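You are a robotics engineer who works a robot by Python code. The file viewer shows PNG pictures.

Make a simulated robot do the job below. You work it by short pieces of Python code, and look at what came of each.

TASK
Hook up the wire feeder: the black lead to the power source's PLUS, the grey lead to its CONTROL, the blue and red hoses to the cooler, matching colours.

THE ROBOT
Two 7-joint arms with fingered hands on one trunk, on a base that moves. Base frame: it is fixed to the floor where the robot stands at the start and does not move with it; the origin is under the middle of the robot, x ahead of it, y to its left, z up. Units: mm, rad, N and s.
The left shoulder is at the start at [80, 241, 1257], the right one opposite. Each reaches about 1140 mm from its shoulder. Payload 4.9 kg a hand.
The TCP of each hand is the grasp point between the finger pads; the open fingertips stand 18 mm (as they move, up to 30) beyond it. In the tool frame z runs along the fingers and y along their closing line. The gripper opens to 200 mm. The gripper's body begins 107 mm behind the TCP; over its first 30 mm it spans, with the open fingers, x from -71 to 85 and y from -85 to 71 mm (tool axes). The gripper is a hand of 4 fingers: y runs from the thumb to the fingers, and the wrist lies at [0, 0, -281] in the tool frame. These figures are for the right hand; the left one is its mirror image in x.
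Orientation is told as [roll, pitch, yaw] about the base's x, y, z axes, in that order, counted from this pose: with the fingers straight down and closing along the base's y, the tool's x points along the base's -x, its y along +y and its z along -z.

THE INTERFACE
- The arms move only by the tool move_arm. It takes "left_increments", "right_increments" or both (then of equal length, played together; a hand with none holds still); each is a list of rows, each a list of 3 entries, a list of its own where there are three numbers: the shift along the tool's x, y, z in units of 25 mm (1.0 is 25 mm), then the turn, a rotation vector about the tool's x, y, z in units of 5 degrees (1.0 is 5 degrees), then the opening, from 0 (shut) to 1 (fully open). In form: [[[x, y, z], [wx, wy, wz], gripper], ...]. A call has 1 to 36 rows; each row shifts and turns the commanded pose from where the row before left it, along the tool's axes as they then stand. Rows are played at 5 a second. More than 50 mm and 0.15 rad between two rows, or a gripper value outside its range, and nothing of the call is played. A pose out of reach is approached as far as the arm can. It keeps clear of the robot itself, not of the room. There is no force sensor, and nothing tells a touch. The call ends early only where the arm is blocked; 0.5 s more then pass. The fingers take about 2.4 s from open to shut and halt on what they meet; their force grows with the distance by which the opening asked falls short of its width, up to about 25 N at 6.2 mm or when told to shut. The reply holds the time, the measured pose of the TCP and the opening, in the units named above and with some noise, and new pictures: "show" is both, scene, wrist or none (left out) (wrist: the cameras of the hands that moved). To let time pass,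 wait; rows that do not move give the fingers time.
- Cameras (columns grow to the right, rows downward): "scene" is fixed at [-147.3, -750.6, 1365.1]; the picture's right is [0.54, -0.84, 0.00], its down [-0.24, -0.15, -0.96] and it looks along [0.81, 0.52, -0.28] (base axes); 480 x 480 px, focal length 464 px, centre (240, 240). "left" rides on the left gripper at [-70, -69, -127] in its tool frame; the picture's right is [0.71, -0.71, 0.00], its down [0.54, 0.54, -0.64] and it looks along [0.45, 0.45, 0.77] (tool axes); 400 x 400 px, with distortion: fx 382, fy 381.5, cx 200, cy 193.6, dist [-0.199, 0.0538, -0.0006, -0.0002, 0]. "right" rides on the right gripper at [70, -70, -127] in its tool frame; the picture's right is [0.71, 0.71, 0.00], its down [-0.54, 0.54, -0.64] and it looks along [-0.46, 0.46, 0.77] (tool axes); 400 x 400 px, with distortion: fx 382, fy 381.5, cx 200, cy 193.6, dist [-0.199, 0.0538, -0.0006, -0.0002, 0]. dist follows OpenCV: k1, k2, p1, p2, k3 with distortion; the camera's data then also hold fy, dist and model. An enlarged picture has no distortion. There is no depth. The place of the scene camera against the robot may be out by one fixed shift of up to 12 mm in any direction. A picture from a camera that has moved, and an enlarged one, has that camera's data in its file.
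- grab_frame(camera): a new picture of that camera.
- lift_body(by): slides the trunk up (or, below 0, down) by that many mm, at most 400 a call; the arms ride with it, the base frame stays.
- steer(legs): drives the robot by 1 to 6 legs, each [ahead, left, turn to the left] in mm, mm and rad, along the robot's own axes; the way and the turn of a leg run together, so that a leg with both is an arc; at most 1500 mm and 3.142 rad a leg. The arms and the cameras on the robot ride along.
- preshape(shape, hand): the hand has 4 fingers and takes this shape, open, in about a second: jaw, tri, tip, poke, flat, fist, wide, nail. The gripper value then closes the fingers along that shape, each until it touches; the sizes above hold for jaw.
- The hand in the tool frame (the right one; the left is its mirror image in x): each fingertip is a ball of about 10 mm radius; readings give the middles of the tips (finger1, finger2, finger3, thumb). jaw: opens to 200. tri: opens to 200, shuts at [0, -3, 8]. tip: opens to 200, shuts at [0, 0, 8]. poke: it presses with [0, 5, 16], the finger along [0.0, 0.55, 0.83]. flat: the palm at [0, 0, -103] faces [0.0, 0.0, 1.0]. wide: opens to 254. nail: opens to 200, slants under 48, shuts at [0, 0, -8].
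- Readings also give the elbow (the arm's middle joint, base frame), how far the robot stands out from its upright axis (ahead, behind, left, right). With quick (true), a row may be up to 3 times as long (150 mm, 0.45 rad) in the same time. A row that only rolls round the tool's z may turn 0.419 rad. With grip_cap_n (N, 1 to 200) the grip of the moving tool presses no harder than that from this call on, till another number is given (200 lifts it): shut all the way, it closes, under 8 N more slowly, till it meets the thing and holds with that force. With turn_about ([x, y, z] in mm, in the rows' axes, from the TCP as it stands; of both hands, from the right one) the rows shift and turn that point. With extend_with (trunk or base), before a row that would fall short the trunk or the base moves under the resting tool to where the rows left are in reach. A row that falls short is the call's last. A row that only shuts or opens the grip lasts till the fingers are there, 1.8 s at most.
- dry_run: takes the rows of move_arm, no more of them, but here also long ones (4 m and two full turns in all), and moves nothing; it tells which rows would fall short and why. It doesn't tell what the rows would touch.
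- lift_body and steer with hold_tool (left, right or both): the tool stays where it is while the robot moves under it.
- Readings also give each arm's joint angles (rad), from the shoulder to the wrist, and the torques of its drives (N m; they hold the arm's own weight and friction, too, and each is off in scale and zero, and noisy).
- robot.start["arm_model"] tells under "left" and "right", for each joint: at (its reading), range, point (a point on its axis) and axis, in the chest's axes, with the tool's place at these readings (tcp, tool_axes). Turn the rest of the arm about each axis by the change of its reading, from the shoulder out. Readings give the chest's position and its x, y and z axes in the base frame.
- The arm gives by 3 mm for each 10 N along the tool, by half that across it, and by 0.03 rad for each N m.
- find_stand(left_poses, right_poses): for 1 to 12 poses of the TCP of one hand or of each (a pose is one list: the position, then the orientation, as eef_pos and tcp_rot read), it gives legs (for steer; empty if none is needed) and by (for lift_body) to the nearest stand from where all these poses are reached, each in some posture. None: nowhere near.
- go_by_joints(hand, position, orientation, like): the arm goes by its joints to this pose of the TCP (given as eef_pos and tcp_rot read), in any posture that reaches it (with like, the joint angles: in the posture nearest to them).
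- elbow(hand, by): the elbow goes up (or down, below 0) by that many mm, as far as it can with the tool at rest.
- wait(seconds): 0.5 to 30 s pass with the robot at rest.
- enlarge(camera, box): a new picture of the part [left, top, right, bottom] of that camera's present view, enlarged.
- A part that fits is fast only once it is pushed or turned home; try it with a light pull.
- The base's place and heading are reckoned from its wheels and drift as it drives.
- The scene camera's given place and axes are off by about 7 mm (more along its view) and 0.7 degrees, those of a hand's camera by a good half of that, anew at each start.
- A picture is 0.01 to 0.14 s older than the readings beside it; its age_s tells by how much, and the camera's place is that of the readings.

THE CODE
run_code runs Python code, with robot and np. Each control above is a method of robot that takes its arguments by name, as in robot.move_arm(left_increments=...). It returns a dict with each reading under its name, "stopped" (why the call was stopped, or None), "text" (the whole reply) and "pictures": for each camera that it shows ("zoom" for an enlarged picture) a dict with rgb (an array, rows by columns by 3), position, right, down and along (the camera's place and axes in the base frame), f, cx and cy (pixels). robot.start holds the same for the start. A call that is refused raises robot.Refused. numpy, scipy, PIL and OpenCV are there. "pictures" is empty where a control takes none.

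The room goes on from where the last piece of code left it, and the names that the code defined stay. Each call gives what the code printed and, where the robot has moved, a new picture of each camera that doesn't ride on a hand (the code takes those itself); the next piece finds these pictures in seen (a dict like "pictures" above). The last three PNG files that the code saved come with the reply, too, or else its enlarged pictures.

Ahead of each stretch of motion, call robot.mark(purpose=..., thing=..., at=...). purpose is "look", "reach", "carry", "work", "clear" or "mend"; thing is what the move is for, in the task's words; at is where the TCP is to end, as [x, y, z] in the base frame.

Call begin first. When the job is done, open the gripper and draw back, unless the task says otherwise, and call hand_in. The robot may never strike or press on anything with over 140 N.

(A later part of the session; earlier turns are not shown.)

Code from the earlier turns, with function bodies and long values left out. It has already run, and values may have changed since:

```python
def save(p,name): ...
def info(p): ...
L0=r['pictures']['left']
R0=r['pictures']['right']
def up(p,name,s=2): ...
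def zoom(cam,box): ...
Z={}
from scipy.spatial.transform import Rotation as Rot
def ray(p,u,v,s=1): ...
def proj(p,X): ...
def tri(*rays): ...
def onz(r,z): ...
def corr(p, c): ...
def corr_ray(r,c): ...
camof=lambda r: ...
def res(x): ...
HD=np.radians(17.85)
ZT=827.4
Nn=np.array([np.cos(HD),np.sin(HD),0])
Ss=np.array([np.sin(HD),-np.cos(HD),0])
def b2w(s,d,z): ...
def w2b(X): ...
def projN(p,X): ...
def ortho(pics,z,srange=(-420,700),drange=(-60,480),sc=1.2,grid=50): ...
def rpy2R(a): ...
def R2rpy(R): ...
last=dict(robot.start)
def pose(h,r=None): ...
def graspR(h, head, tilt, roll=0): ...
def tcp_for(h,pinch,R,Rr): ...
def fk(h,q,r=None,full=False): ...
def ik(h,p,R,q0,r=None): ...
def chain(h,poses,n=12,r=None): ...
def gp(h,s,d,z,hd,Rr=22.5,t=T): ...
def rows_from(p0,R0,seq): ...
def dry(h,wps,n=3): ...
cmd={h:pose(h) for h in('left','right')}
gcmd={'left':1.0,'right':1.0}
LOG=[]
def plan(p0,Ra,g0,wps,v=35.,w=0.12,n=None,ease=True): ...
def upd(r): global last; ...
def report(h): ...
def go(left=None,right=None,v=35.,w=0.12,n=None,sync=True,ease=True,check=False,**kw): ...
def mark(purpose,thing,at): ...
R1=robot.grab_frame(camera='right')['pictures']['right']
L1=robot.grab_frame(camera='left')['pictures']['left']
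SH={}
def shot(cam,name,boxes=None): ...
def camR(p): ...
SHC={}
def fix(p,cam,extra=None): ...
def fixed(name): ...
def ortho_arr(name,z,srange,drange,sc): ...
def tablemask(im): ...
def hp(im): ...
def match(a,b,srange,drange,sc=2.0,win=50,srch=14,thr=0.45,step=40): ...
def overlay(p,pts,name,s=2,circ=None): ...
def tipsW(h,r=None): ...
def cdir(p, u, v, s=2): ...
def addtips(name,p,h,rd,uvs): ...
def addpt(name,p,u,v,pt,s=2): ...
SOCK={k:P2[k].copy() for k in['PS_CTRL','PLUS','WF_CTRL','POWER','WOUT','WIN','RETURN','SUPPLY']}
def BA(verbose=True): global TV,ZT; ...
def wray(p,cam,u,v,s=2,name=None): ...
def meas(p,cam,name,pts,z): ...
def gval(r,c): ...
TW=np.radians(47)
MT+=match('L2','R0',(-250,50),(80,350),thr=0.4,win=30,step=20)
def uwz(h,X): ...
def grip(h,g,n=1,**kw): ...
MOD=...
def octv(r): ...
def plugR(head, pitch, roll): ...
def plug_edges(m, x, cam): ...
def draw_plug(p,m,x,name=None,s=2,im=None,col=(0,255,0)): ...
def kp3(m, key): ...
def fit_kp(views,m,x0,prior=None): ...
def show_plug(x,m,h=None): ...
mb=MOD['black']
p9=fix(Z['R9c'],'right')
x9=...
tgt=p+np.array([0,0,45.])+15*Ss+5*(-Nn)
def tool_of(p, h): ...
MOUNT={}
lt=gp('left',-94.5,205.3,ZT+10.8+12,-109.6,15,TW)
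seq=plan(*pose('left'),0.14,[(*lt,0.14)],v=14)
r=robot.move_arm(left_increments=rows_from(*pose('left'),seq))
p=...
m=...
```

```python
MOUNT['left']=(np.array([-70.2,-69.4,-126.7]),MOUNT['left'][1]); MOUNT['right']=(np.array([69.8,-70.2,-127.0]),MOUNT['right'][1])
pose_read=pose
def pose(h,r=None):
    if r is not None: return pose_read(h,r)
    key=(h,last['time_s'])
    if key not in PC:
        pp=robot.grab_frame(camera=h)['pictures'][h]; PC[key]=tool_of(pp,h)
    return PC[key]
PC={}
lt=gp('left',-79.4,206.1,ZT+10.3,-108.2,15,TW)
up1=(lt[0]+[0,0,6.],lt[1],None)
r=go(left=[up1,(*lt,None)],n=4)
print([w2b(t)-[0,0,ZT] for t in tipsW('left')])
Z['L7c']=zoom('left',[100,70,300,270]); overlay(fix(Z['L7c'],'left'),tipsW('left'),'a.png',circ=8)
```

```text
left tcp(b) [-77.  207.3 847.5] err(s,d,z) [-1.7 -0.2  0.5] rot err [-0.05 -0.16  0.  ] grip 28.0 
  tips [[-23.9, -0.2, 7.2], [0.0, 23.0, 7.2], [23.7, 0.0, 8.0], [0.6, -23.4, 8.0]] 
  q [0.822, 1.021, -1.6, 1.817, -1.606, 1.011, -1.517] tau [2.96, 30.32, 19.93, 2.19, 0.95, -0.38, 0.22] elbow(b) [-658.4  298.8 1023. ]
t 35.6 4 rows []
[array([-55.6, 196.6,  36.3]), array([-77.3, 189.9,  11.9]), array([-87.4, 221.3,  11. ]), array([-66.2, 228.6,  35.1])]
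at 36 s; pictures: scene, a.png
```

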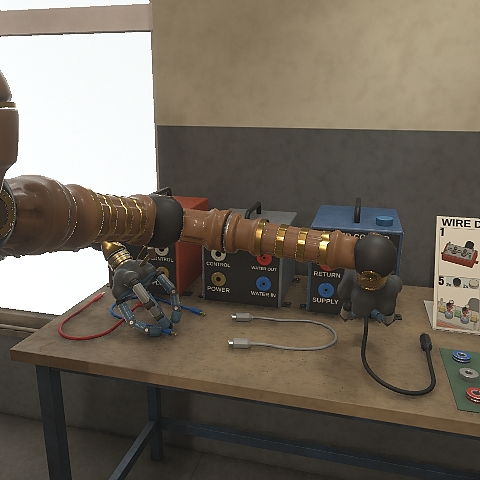

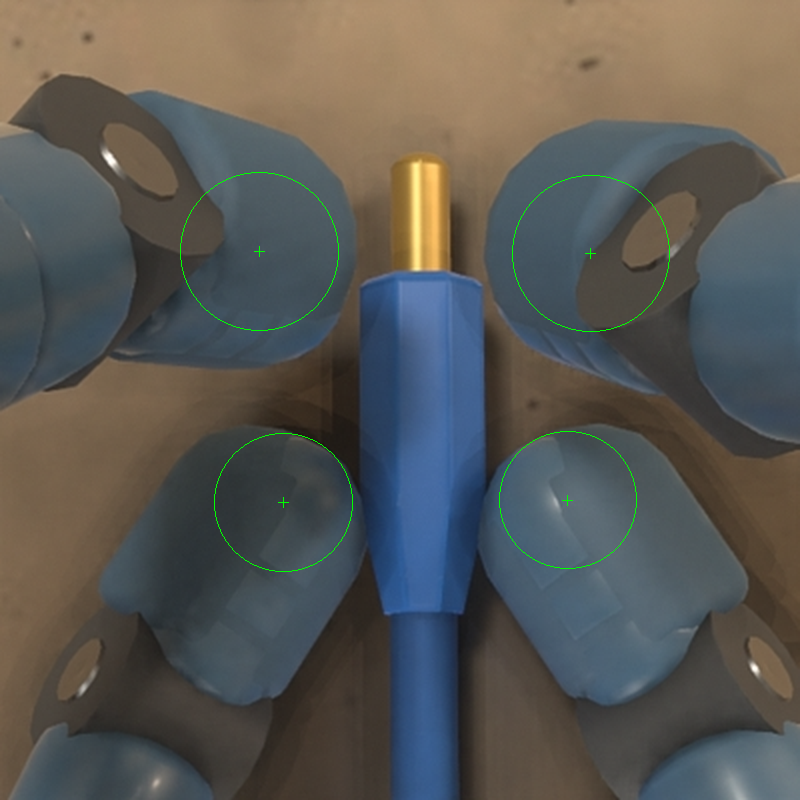

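```python
fw=np.array([np.cos(HD+np.radians(-108.2)),np.sin(HD+np.radians(-108.2)),0])
p,R=pose('left'); tgt=p+np.array([0,0,-2.2])+3*fw
r=go(left=[(tgt,cmd['left'][1],None)],n=1)
print([w2b(t)-[0,0,ZT] for t in tipsW('left')])
grip('left',0.06,2,grip_cap_n=6)
print([w2b(t)-[0,0,ZT] for t in tipsW('left')]); print([uwz('left',t) for t in tipsW('left')])
Z['L8c']=zoom('left',[100,70,300,270]); overlay(fix(Z['L8c'],'left'),tipsW('left'),'a.png',circ=8)
Z['s_lh6']=zoom('scene',[125,290,195,360]); overlay(fix(Z['s_lh6'],'scene'),tipsW('left'),'b.png',circ=10)
```

```text
left tcp(b) [-74.9 207.7 847.2] err(s,d,z) [-0.8 -0.5  1.9] rot err [ 0.   -0.19  0.02] grip 27.8 
  tips [[-23.9, -0.2, 7.2], [-0.3, 21.8, 8.8], [23.7, -0.4, 7.6], [0.6, -23.4, 8.0]] 
  q [0.817, 1.021, -1.6, 1.813, -1.607, 1.007, -1.515] tau [1.83, 30.36, 17.8, 1.25, 0.9, -0.2, 0.12] elbow(b) [-659.3  298.  1023.2]
t 36.1 1 rows []
[array([-53.4, 197.3,  35.8]), array([-73.6, 191.8,  11.1]), array([-85.5, 222.3,  11. ]), array([-64. , 229.3,  34.5])]
left tcp(b) [-73.2 207.  844. ] err(s,d,z) [ 0.9 -1.2 -1.3] rot err [-0.07 -0.17 -0.06] grip 21.8 
  tips [[-11.6, 0.0, 3.6], [-2.0, 19.2, 6.3], [19.3, -2.5, 6.7], [0.4, -13.6, 4.8]] 
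  q [0.817, 1.018, -1.602, 1.812, -1.609, 1.007, -1.517] tau [3.45, 32.14, 20.49, 0.95, 1.1, -0.61, 0.19] elbow(b) [-656.4  299.7 1021. ]
t 41.5 None []
[array([-62.7, 202.5,  28.6]), array([-71.9, 192.3,  11.9]), array([-81. , 221.3,  11.7]), array([-66.8, 220.2,  28.5])]
[array([ 9.4, -7.6,  3. ]), array([-11. , -14.3,   5.7]), array([-10.7,  16.1,   6.1]), array([10.5, 10.5,  4.2])]
at 42 s; pictures: scene, a.png, b.png
```

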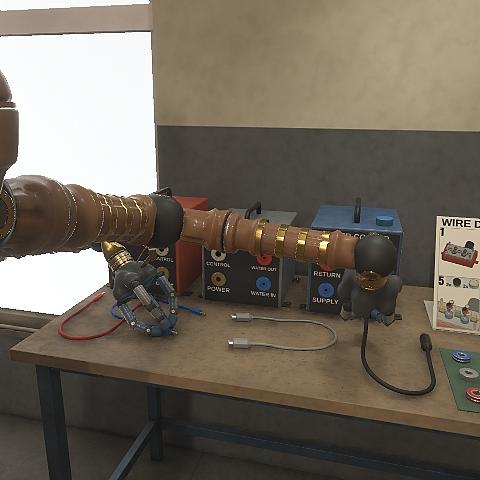

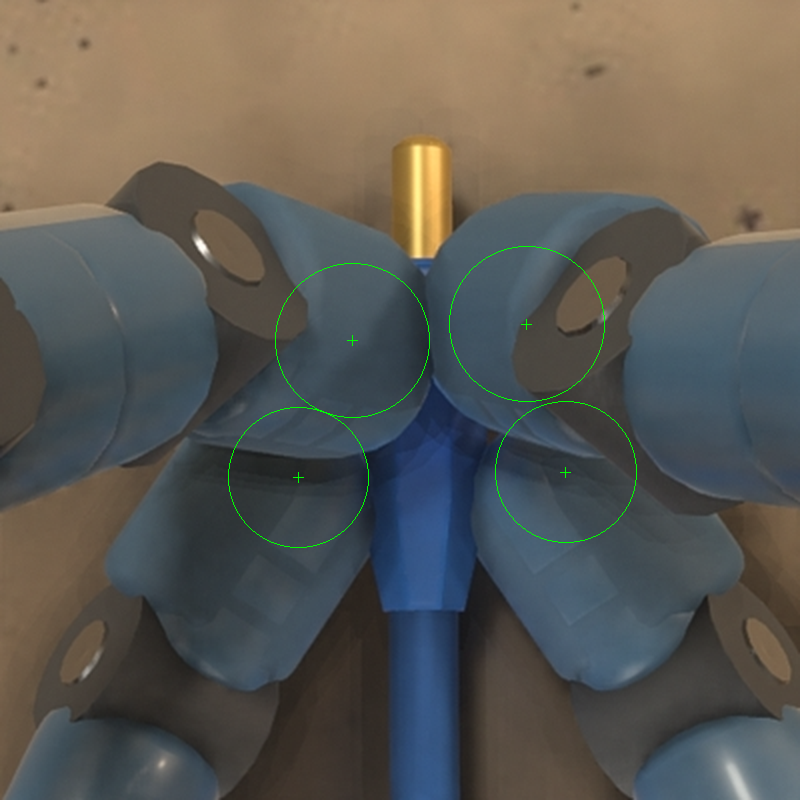

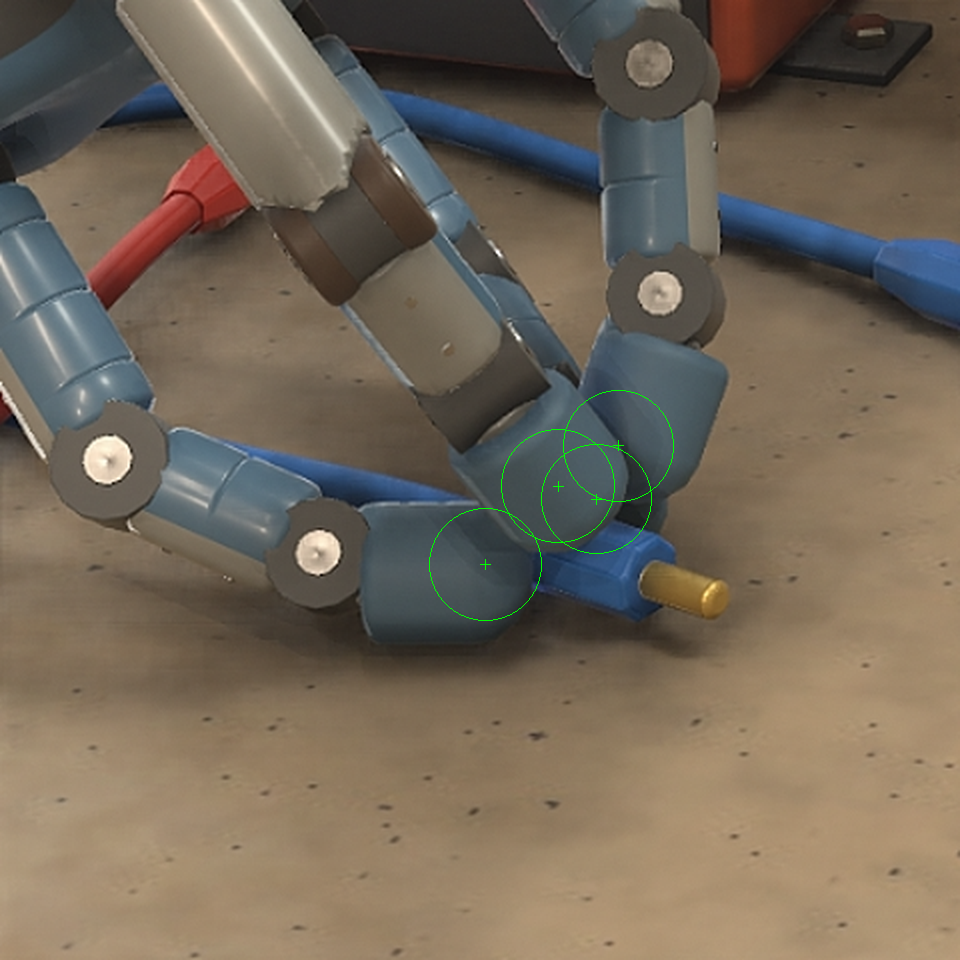

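```python
p,R=pose('left'); tgt=p+np.array([0,0,50.])+12*fw
mark('carry','blue hose',tgt)
r=go(left=[(tgt,cmd['left'][1],None)],v=16)
print([uwz('left',t) for t in tipsW('left')])
Z['L9c']=zoom('left',[100,70,300,270]); overlay(fix(Z['L9c'],'left'),tipsW('left'),'a.png',circ=8)
Z['s_lh7']=zoom('scene',[125,270,195,340]); overlay(fix(Z['s_lh7'],'scene'),tipsW('left'),'b.png',circ=10)
```

```text
left tcp(b) [-61.7 212.5 895.2] err(s,d,z) [0.1 1.8 1.1] rot err [ 0.06 -0.24 -0.09] grip 21.8 
  tips [[-11.6, 0.0, 3.6], [-2.0, 19.2, 6.3], [19.3, -2.5, 6.7], [0.4, -13.6, 4.8]] 
  q [0.782, 1.079, -1.55, 1.857, -1.588, 1.026, -1.428] tau [3.68, 32.97, 21.49, 0.9, 1.19, -0.66, 0.04] elbow(b) [-650.6  279.8 1047.3]
t 44.0 6 rows []
[array([  8.5, -10.7,   3.2]), array([-11.9, -17.5,   5.9]), array([-11.5,  12.9,   6.3]), array([9.7, 7.4, 4.4])]
at 45 s; pictures: scene, a.png, b.png
```

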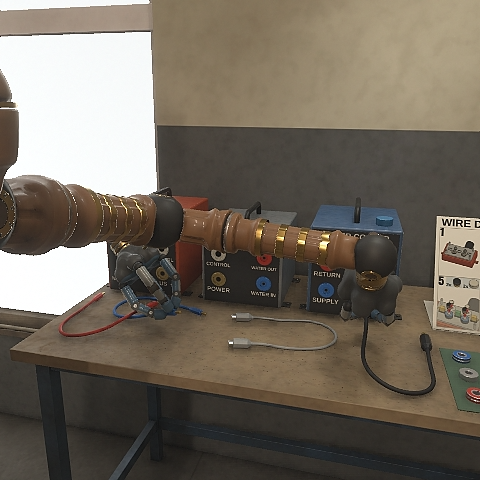

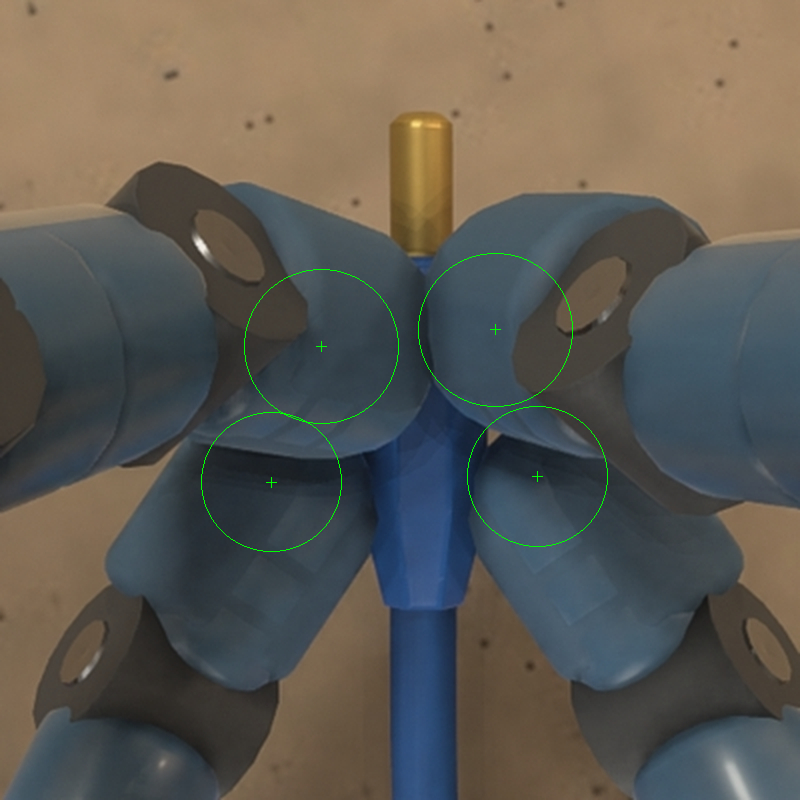

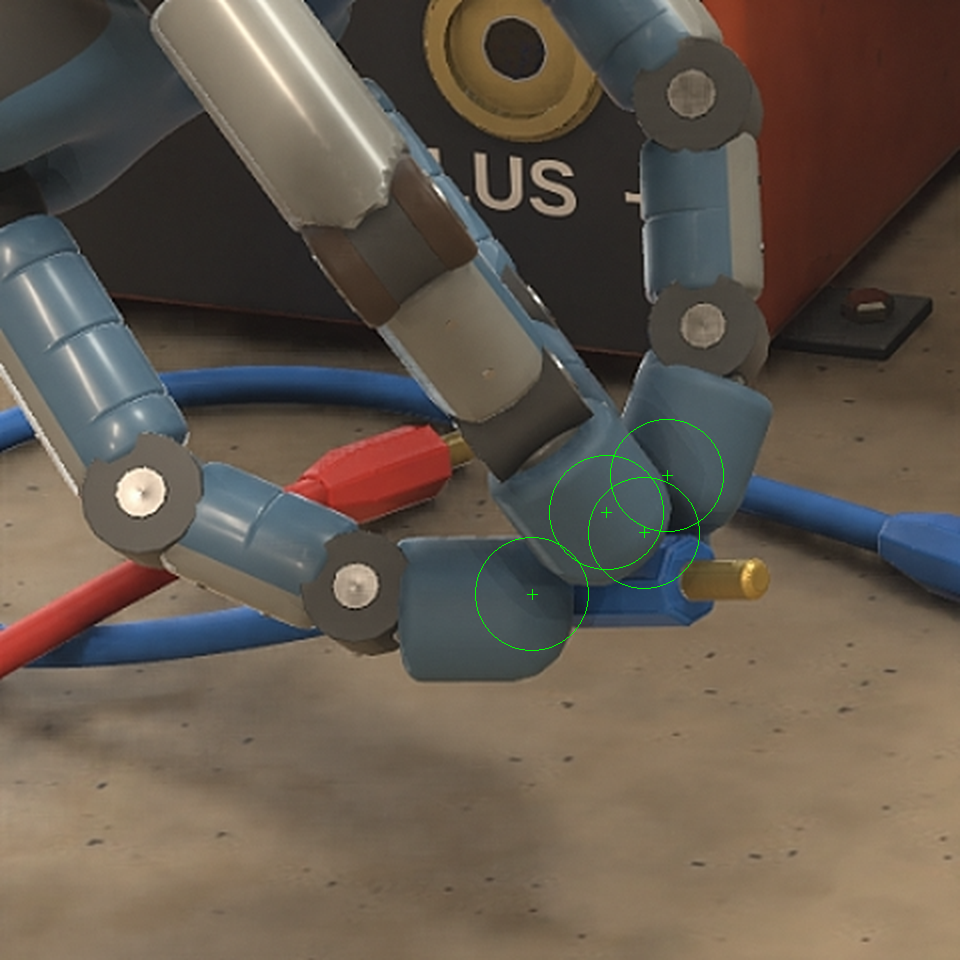

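```python
def pose(h,r=None):
    if r is not None: return pose_read(h,r)
    key=(h,last['time_s'],'avg')
    if key not in PC:
        pp=robot.grab_frame(camera=h)['pictures'][h]; a,Ra=tool_of(pp,h); b,Rb=pose_read(h,last)
        PC[key]=((a+b)/2,Rot.from_matrix([Ra,Rb]).mean().as_matrix())
    return PC[key]
def smap(name='a.png',z=8,sr=(-420,620),dr=(-40,420),sc=1.2):
    t=[fix(zoom('scene',[x,y,x+120,y+120]),'scene') for x in (10,125,240,355) for y in (280,330)]
    ortho(t,ZT+z,sr,dr,sc).save(name)
def sview(box,name): 
    q=zoom('scene',box); up(q,name); return fix(q,'scene')
q=sview([40,220,220,400],'a.png'); smap('b.png')
```

```text
at 48 s; pictures: a.png, b.png
```

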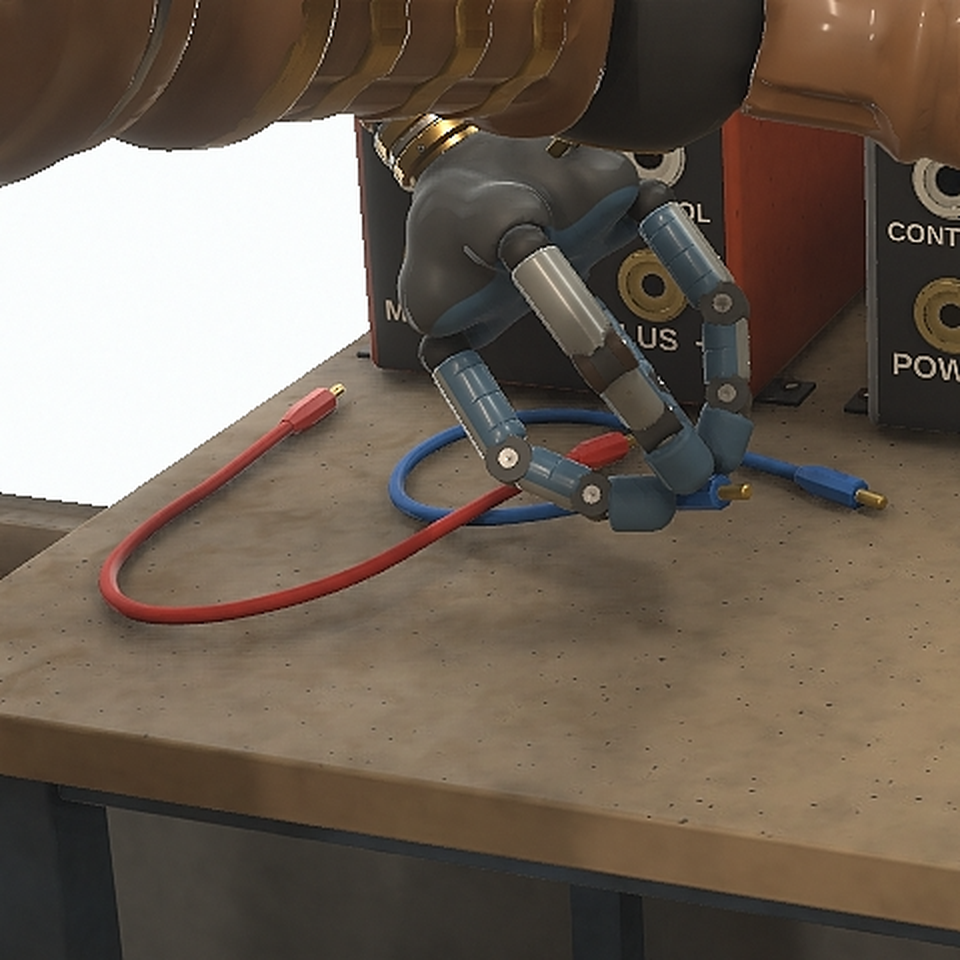

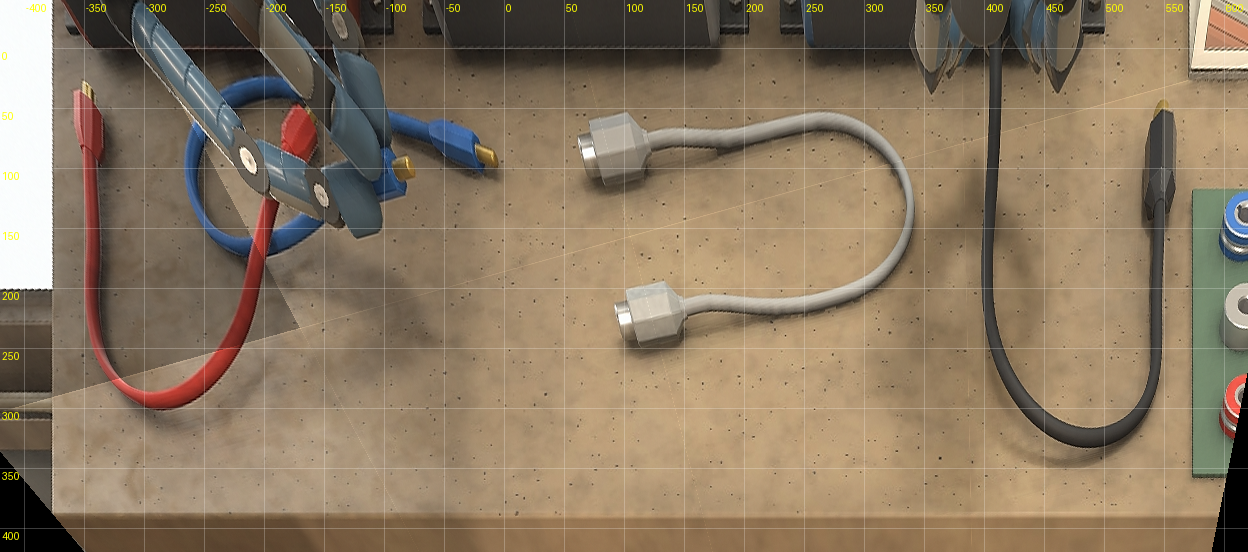

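```python
lt=gp('left',-55,195,1040,-98,12,np.radians(65))
mark('carry','blue hose',lt[0])
r=go(left=[(*lt,None)],v=25)
q=sview([30,200,230,400],'a.png')
Z['La']=zoom('left',[0,0,400,400]); up(Z['La'],'b.png')
```

```text
left tcp(b) [ -58.1  194.2 1052.8] err(s,d,z) [-1.  -0.5 -1.5] rot err [ 0.33  0.27 -0.11] grip 12.1 
  tips [[-16.1, 0.4, 7.8], [-0.1, 15.6, 7.7], [16.2, 0.5, 8.2], [0.2, -15.1, 7.5]] 
  q [0.862, 1.049, -1.372, 2.011, -1.539, 0.901, -1.251] tau [3.31, 31.05, 20.38, 1.37, 0.96, -1.1, 0.03] elbow(b) [-677.   295.6 1038.6]
t 50.3 9 rows []
at 50 s; pictures: scene, a.png, b.png
```

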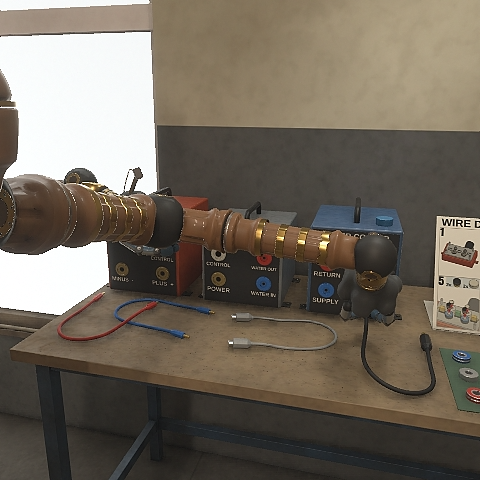

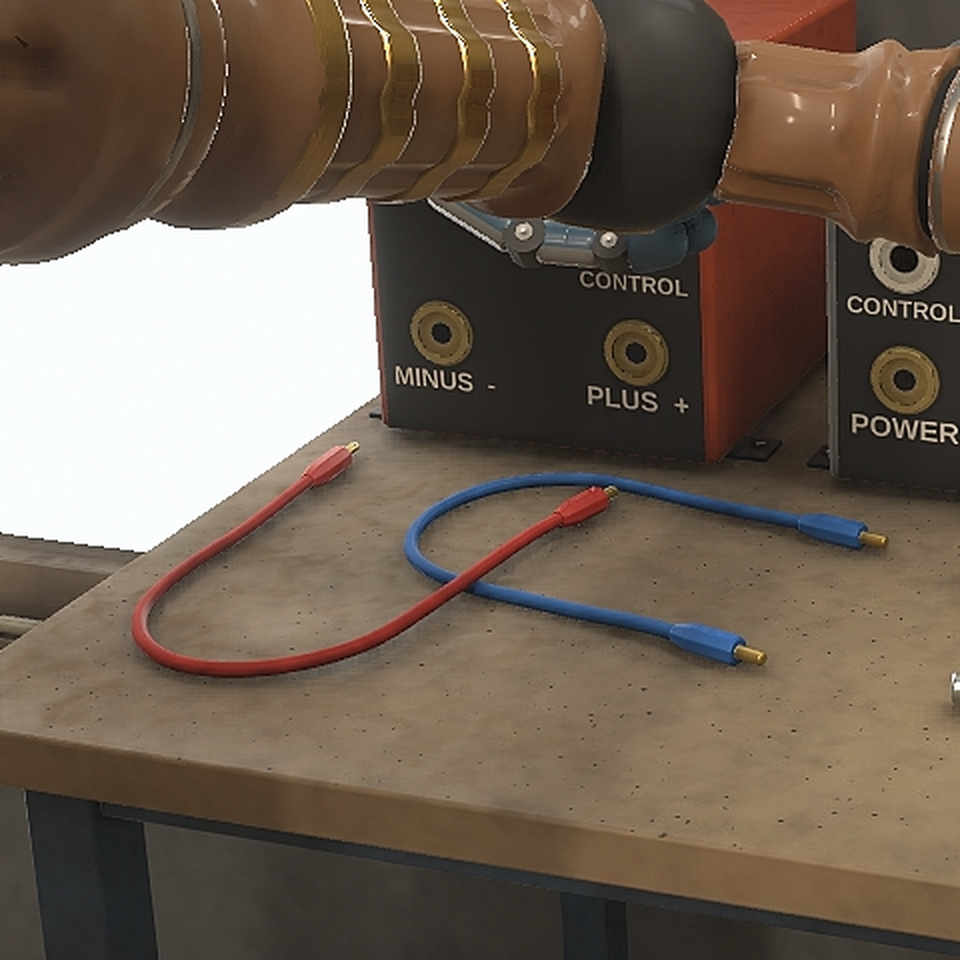

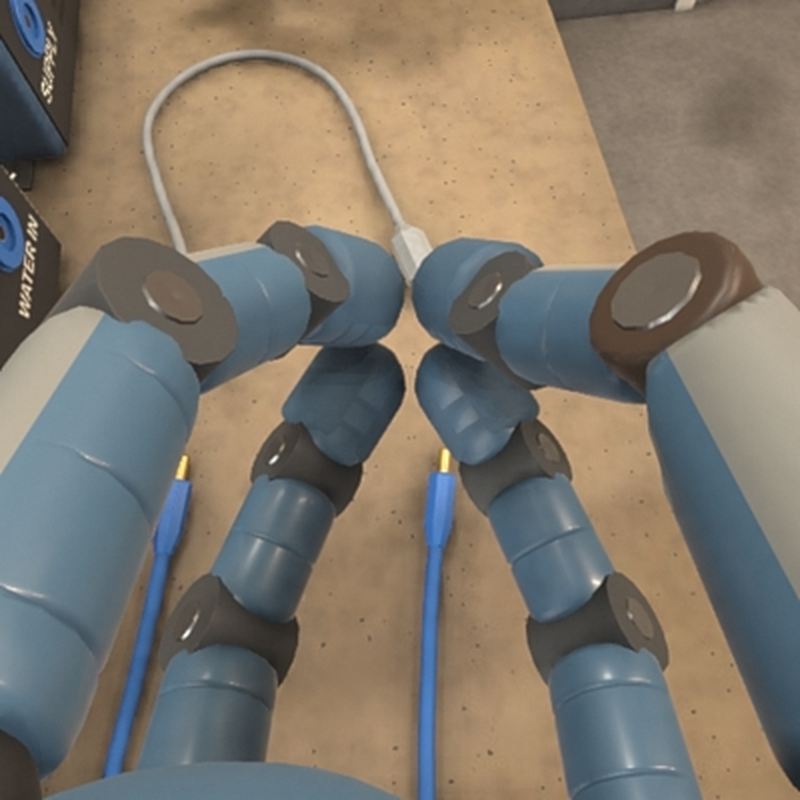

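```python
Z['R10c']=zoom('right',[70,50,330,310]); p10=fix(Z['R10c'],'right'); 
x=x9.copy(); x[:3]+=p10['position']-p9['position']; draw_plug(p10,mb,x,'a.png'); print(last['right_fingertips'],last['right_grip_width'])
smap('b.png')
```

```text
[[11.8, 0.2, 2.0], [6.0, 20.2, 5.7], [-21.7, -5.2, 6.4], [-0.6, -13.2, 2.0]] 29.3
at 50 s; pictures: a.png, b.png
```

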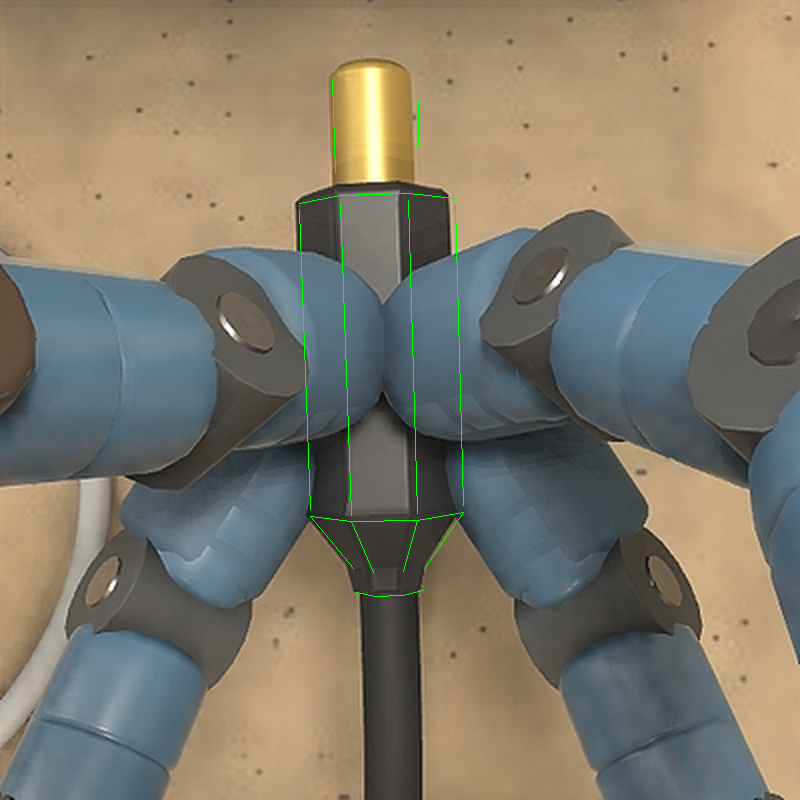

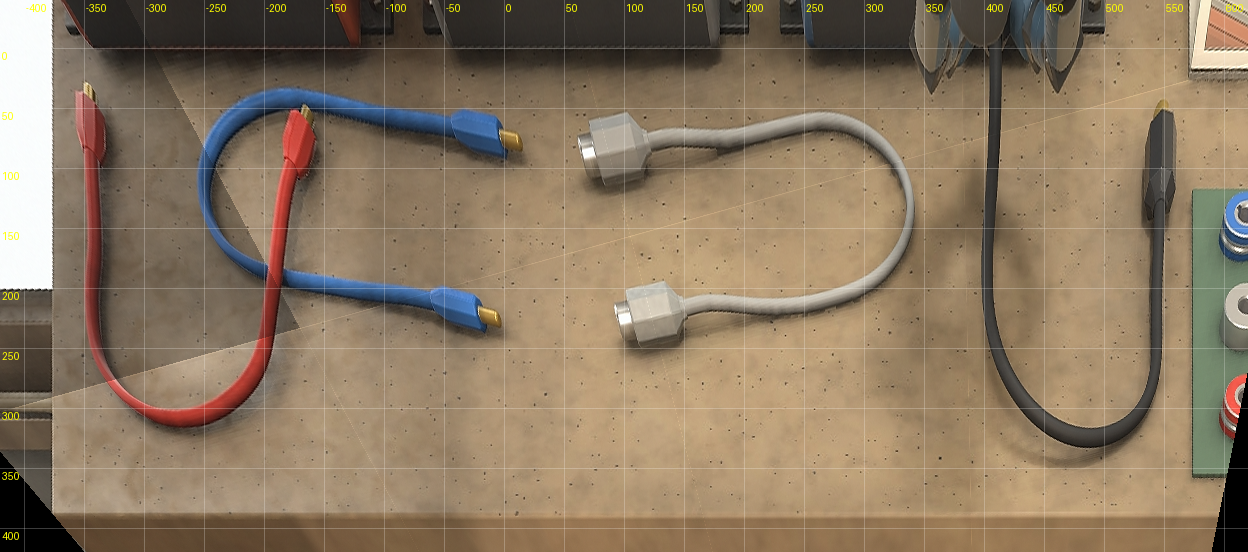

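```python
def vertR(h,head):
    # hand straight down, plug's nose along the camera side's x direction
    f=np.array([np.cos(head),np.sin(head),0]); x=-f if h=='left' else f; z=np.array([0,0,-1.]); return np.c_[x,np.cross(z,x),z]
HBL=HD+np.radians(-108)
tgt=b2w(-33,214,ZT+18+85); Rv=vertR('left',HBL)
mark('mend','blue hose plug',tgt)
go(left=[(tgt,Rv,None)],check=True)
r=go(left=[(tgt,Rv,None)],v=30)
r=robot.preshape(shape='tip',hand='left'); upd(r); gcmd['left']=1.0; report('left'); print(r['stopped'])
q=sview([60,200,260,400],'a.png')
Z['Lb']=zoom('left',[0,0,400,400]); up(Z['Lb'],'b.png')
```

```text
15 rows
every row is in reach
left fingertips at the last pose, as now bent (base frame): [[642.0, -96.0, 917.0], [658.0, -80.0, 917.0], [642.0, -64.0, 917.0], [627.0, -80.0, 917.0]]
left tcp(b) [-30.2 214.9 923.9] err(s,d,z) [2.8 0.9 0.6] rot err [-0.27 -0.06  0.15] grip 12.1 
  tips [[-16.1, 0.4, 7.8], [-0.1, 15.6, 7.7], [16.2, 0.5, 8.2], [0.2, -15.1, 7.5]] 
  q [0.267, 1.545, -1.653, 1.658, -1.611, 1.485, -1.745] tau [3.55, 39.5, 23.17, -2.39, 0.48, 0.44, 0.04] elbow(b) [-448.   205.5 1239.3]
t 54.3 15 rows []
left tcp(b) [-30.3 214.9 923.9] err(s,d,z) [2.7 0.9 0.7] rot err [-0.27  0.01  0.16] grip 188.1 
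  tips [[-138.0, 0.1, -4.3], [0.1, 103.2, 9.3], [137.4, 0.3, -5.9], [0.3, -106.2, 10.2]] 
  q [0.267, 1.545, -1.651, 1.658, -1.611, 1.485, -1.745] tau [3.24, 40.53, 22.41, -3.66, 0.48, 0.38, 0.04] elbow(b) [-448.   205.5 1239.3]
None
at 55 s; pictures: scene, a.png, b.png
```

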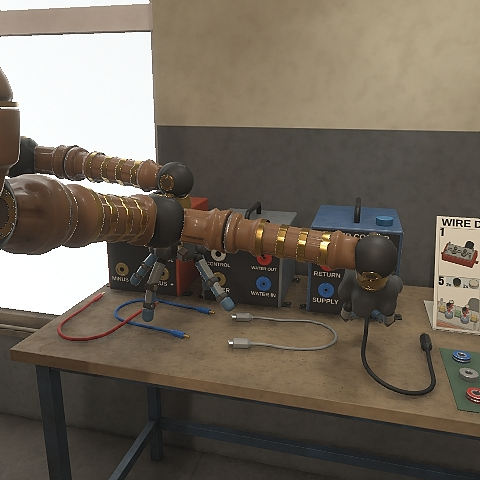

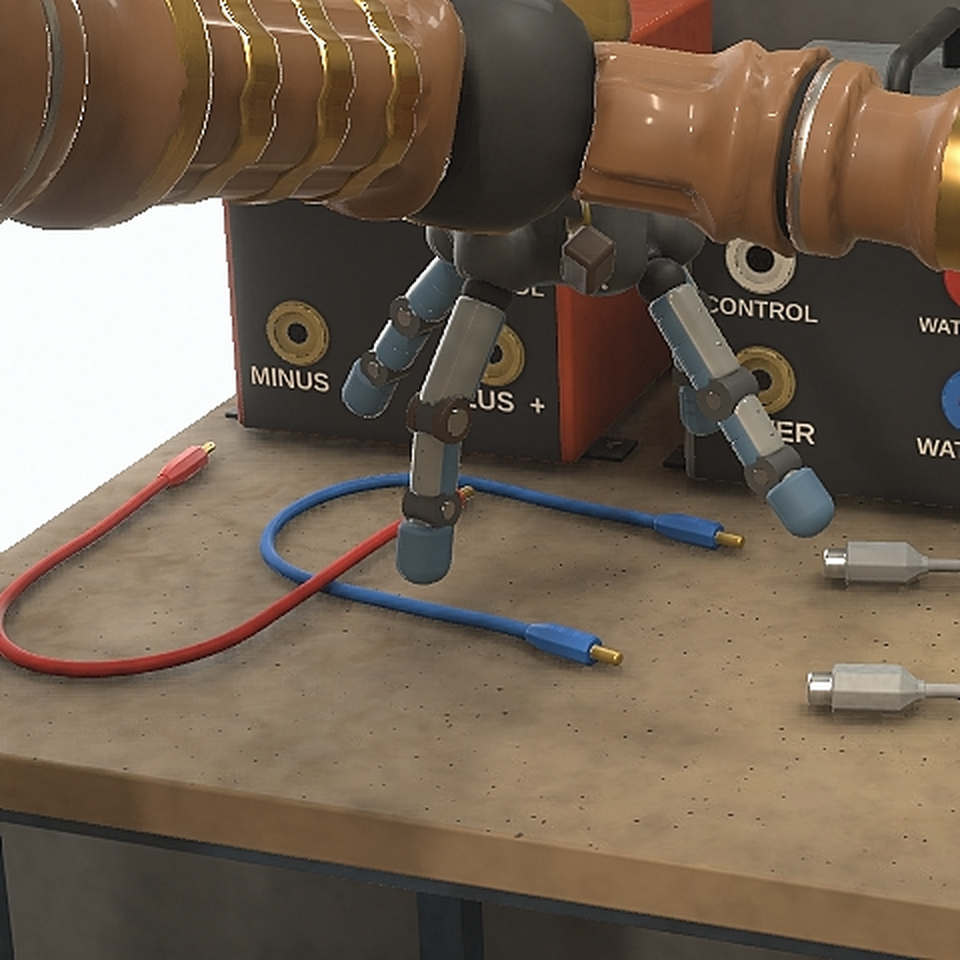

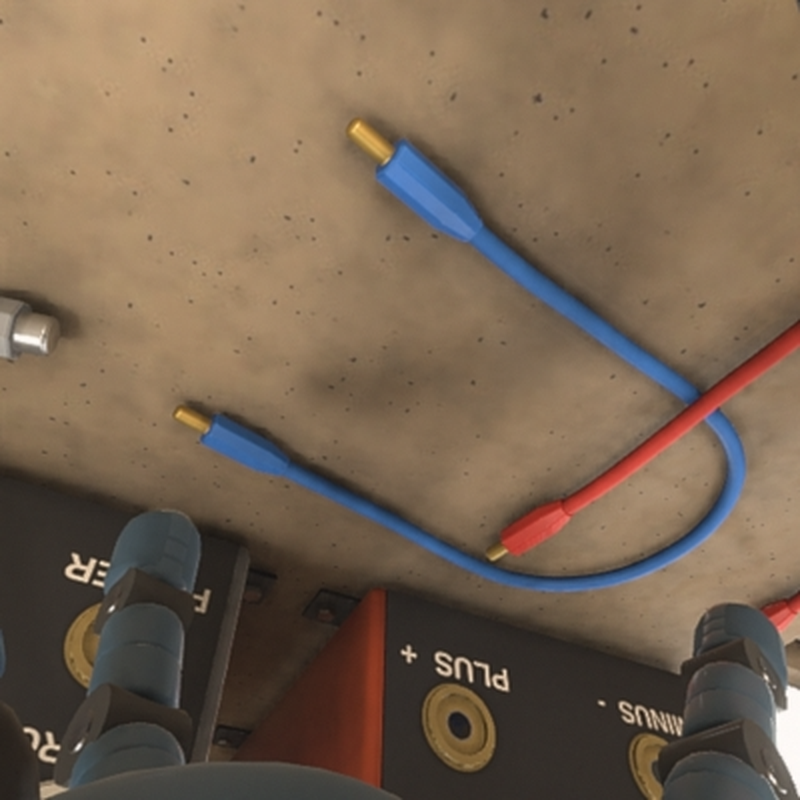

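```python
shot('left','L3')
Z['Lb1']=zoom('left',[160,40,260,140]); Z['Lb2']=zoom('left',[195,325,265,395])
MT+=match('L3','S0',(-300,150),(0,350),thr=0.4,win=40,step=40); MT+=match('L3','R0',(-300,150),(0,350),thr=0.4,win=40,step=40)
BA(False); print(SHC['L3'][:3],np.degrees(SHC['L3'][3:]))
ortho(fixed('L3'),ZT+7.4,(-90,30),(170,260),8,10).save('a.png')
overlay(fix(Z['Lb2'],'left',SHC['L3']),[SOCK['PLUS']],'b.png')
```

```text
L3 S0 89 median shift [0.1 0.5] sd [0.5 0.3]
L3 R0 73 median shift [0.1 0.6] sd [0.3 0.3]
cost 83.7 1464 ZT 820.46 +- 0.57 tv [ 3.4 -0.6]
[-0.3 -0.5  0.6] [-0.   0.  -0.1]
at 55 s; pictures: a.png, b.png
```

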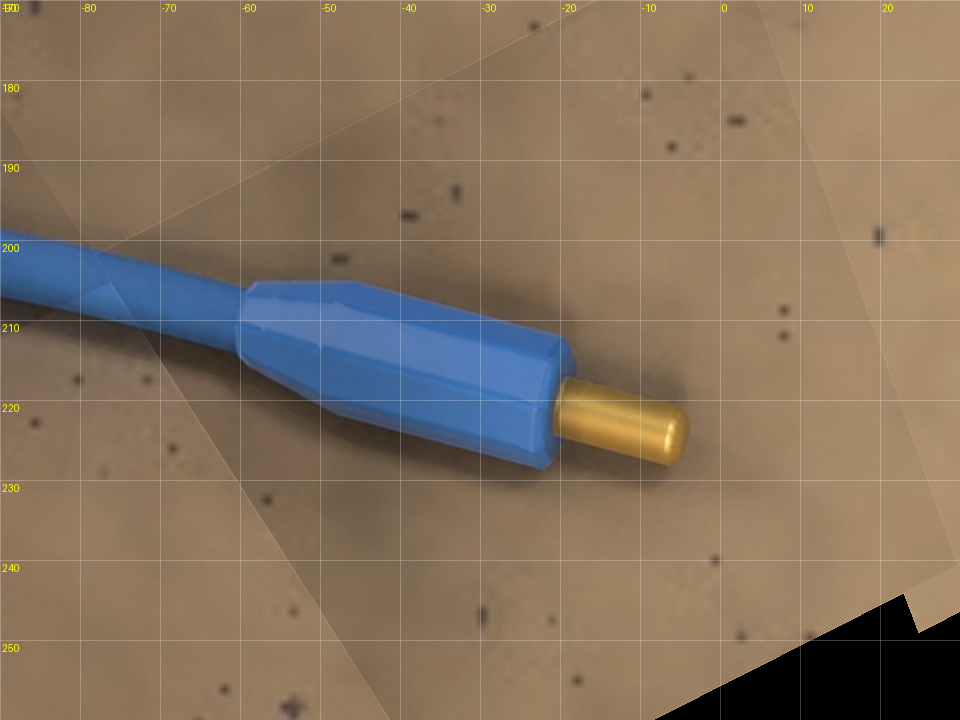

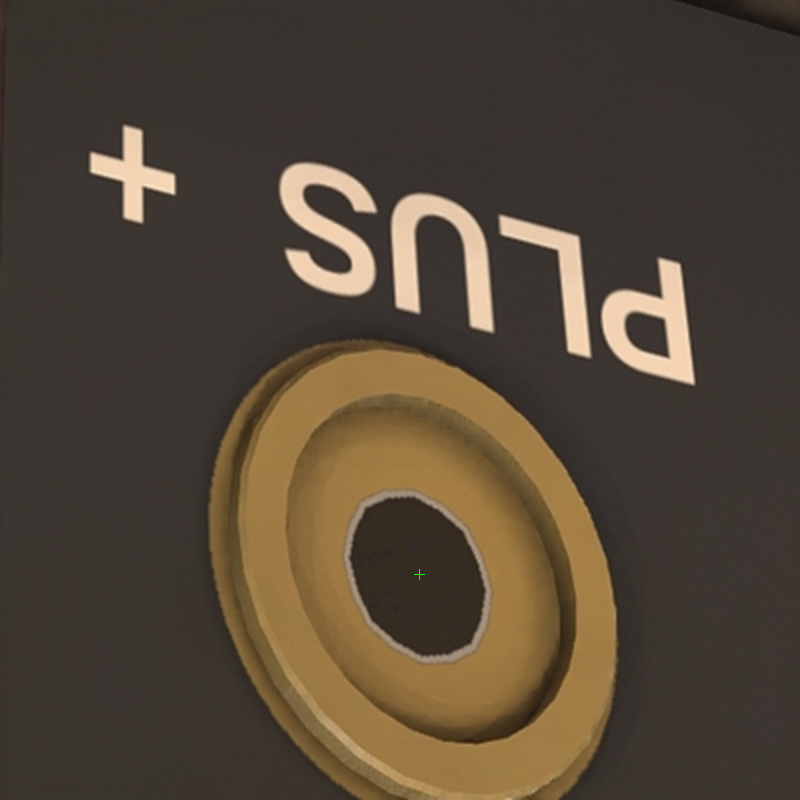

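```python
def go(left=None,right=None,v=35.,w=0.12,n=None,sync=True,ease=True,check=False,**kw):
    W={h:x for h,x in(('left',left),('right',right)) if x is not None}
    st={h:(pose(h) if sync else cmd[h]) for h in W}
    if n is None: n=max(len(plan(*st[h],gcmd[h],W[h],v,w,None,ease)) for h in W)
    seqs={}
    for h in W:
        sq=plan(*st[h],gcmd[h],W[h],v,w,n,ease)
        gs=[x[2] for x in W[h] if len(x)>2 and x[2] is not None]; g=gs[-1] if gs else gcmd[h]   # the opening is asked for in one step
        seqs[h]=[(a,b,g) for a,b,_ in sq]
    rows={h:rows_from(*st[h],seqs[h]) for h in W}
    for h in W:
        mx=max(np.linalg.norm(r_[0])*25 for r_ in rows[h]); mr=max(np.linalg.norm(r_[1])*np.radians(5) for r_ in rows[h])
        assert mx<50 and mr<0.15,(mx,mr)
    if check:
        print(n,'rows'); print(robot.dry_run(**{h+'_increments':rows[h][:36] for h in W})['text']); return seqs
    for i in range(0,n,36):
        r=robot.move_arm(**{h+'_increments':rows[h][i:i+36] for h in W},**kw); upd(r)
        if r['stopped']: print('STOPPED',r['stopped']); print(r['text']); break
    for h in W:
        cmd[h]=seqs[h][-1][:2]; gcmd[h]=seqs[h][-1][2]; report(h)
    extra=[l for l in r['text'].split('\n') if l.split(':')[0] not in r]
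    print('t',r['time_s'],n,'rows',extra); LOG.append(dict(last)); return r
Rv=vertR('left',HD+np.radians(-107)); tgt=b2w(-34.3,216.8,ZT+18.0)
mark('reach','blue hose plug',tgt)
r=go(left=[(tgt,Rv,0.13)],n=12,grip_cap_n=200)
print([w2b(t)-[0,0,ZT] for t in tipsW('left')])
Z['Lc']=zoom('left',[100,70,300,270]); overlay(fix(Z['Lc'],'left'),tipsW('left'),'a.png',circ=8)
q=sview([135,290,215,370],'b.png')
```

```text
left tcp(b) [-36.5 217.2 838.6] err(s,d,z) [-2.2  0.4  0.2] rot err [-0.17  0.06 -0.31] grip 30.4 
  tips [[-145.2, 0.1, -13.9], [-0.6, 22.7, 8.1], [145.8, 0.1, -12.9], [0.1, -25.7, 7.4]] 
  q [0.267, 1.45, -1.738, 1.635, -1.709, 1.408, -1.74] tau [3.56, 40.92, 23.55, -2.04, 0.61, 0.28, 0.16] elbow(b) [-447.9  209.9 1193.3]
t 58.4 12 rows []
[array([102.5, 260.2,  31.8]), array([-28.7, 195.5,   9.3]), array([-175.2,  173.4,   29.9]), array([-43.8, 241.5,  10.1])]
at 58 s; pictures: scene, a.png, b.png
```

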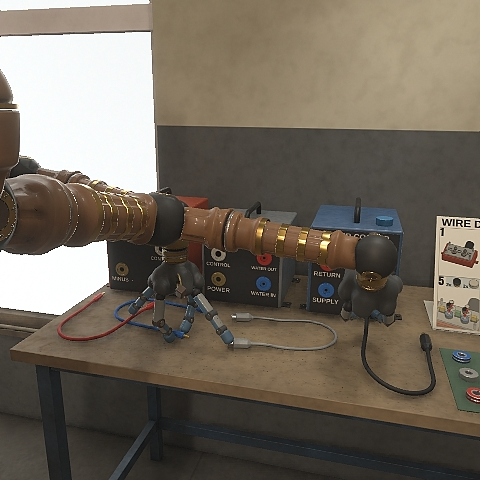

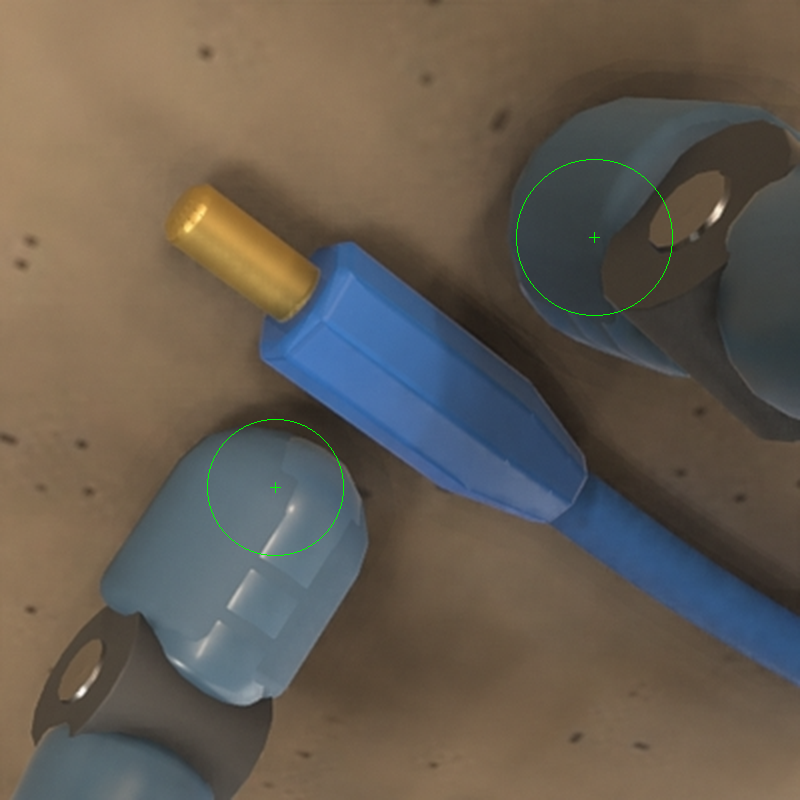

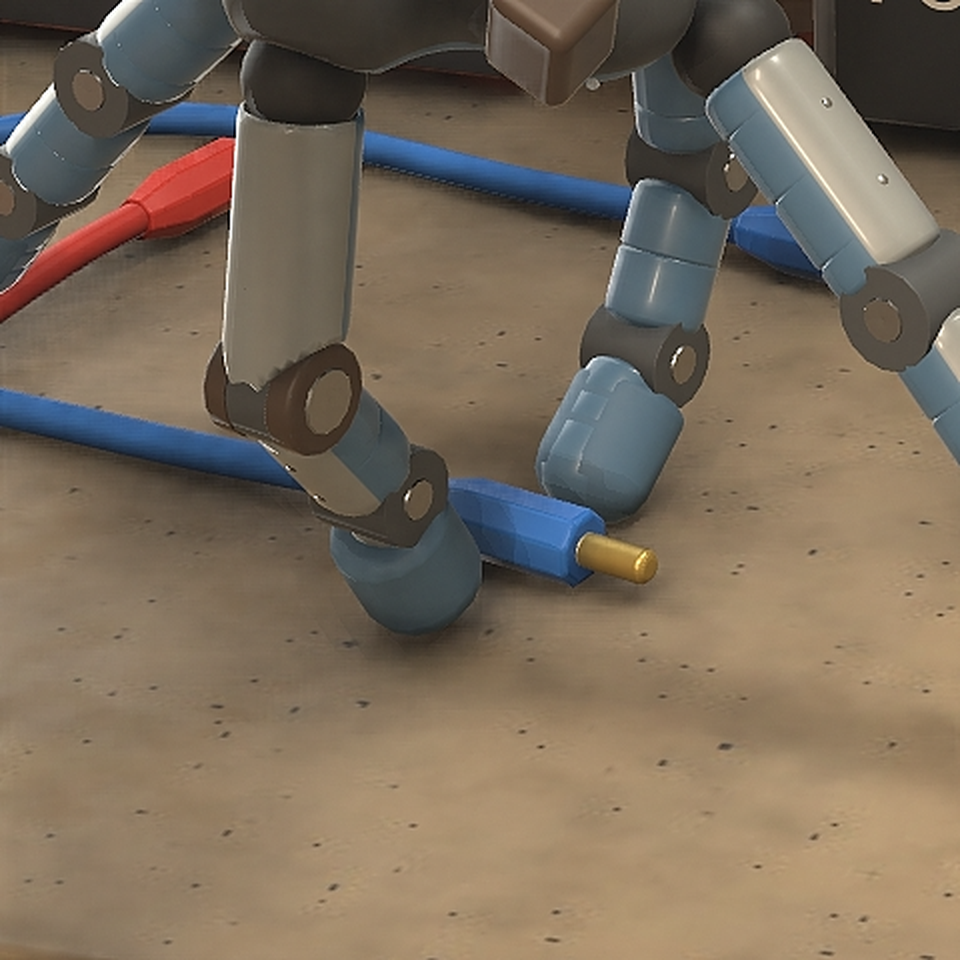

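```python
p,R=pose('left')
r=go(left=[(p+[0,0,-1.2],cmd['left'][1],None)],n=1)
grip('left',0.0,1)
print([w2b(t)-[0,0,ZT] for t in tipsW('left')])
p,R=pose('left'); tgt=p+np.array([0,0,60.])
mark('carry','blue hose',tgt)
r=go(left=[(tgt,cmd['left'][1],None)],v=20)
Z['Lc']=zoom('left',[100,70,300,270]); overlay(fix(Z['Lc'],'left'),tipsW('left'),'a.png',circ=8)
q=sview([135,270,215,350],'b.png')
```

```text
left tcp(b) [-35.3 217.  838.7] err(s,d,z) [ 1.3 -0.2  1.3] rot err [ 0.21 -0.21  0.21] grip 27.6 
  tips [[-144.7, -0.5, -12.6], [0.8, 18.3, 6.1], [145.0, 0.1, -12.0], [0.1, -22.0, 6.7]] 
  q [0.26, 1.45, -1.742, 1.632, -1.712, 1.41, -1.728] tau [4.21, 39.97, 22.38, -1.63, 0.46, 0.57, 0.27] elbow(b) [-448.4  210.1 1195.2]
t 59.1 1 rows []
left tcp(b) [-35.2 217.  838.9] err(s,d,z) [ 1.3 -0.1  1.4] rot err [ 0.21 -0.22  0.2 ] grip 22.4 
  tips [[-141.6, 0.3, -9.2], [-0.1, 13.2, 5.5], [137.8, -0.2, -7.0], [0.4, -18.2, 5.8]] 
  q [0.26, 1.452, -1.742, 1.632, -1.712, 1.41, -1.728] tau [3.11, 41.03, 22.0, -2.1, 0.4, 0.4, 0.16] elbow(b) [-448.4  210.1 1195.2]
t 59.8 None []
[array([100.5, 257.8,  27.4]), array([-31.3, 204.5,  13.3]), array([-167.1,  177.6,   26.3]), array([-40.8, 234.5,  12.9])]
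left tcp(b) [-36.1 217.  898.7] err(s,d,z) [-0.9  0.  -0.2] rot err [-0.09  0.15  0.24] grip 5.5 
  tips [[-141.1, -0.2, -10.3], [0.0, 10.2, 7.2], [142.1, -0.2, -10.1], [0.3, -14.0, 8.6]] 
  q [0.272, 1.52, -1.679, 1.665, -1.635, 1.466, -1.724] tau [2.25, 41.03, 22.69, -1.66, 0.67, 0.56, 0.19] elbow(b) [-451.2  207.3 1228.4]
t 61.5 5 rows []
at 61 s; pictures: scene, a.png, b.png
```

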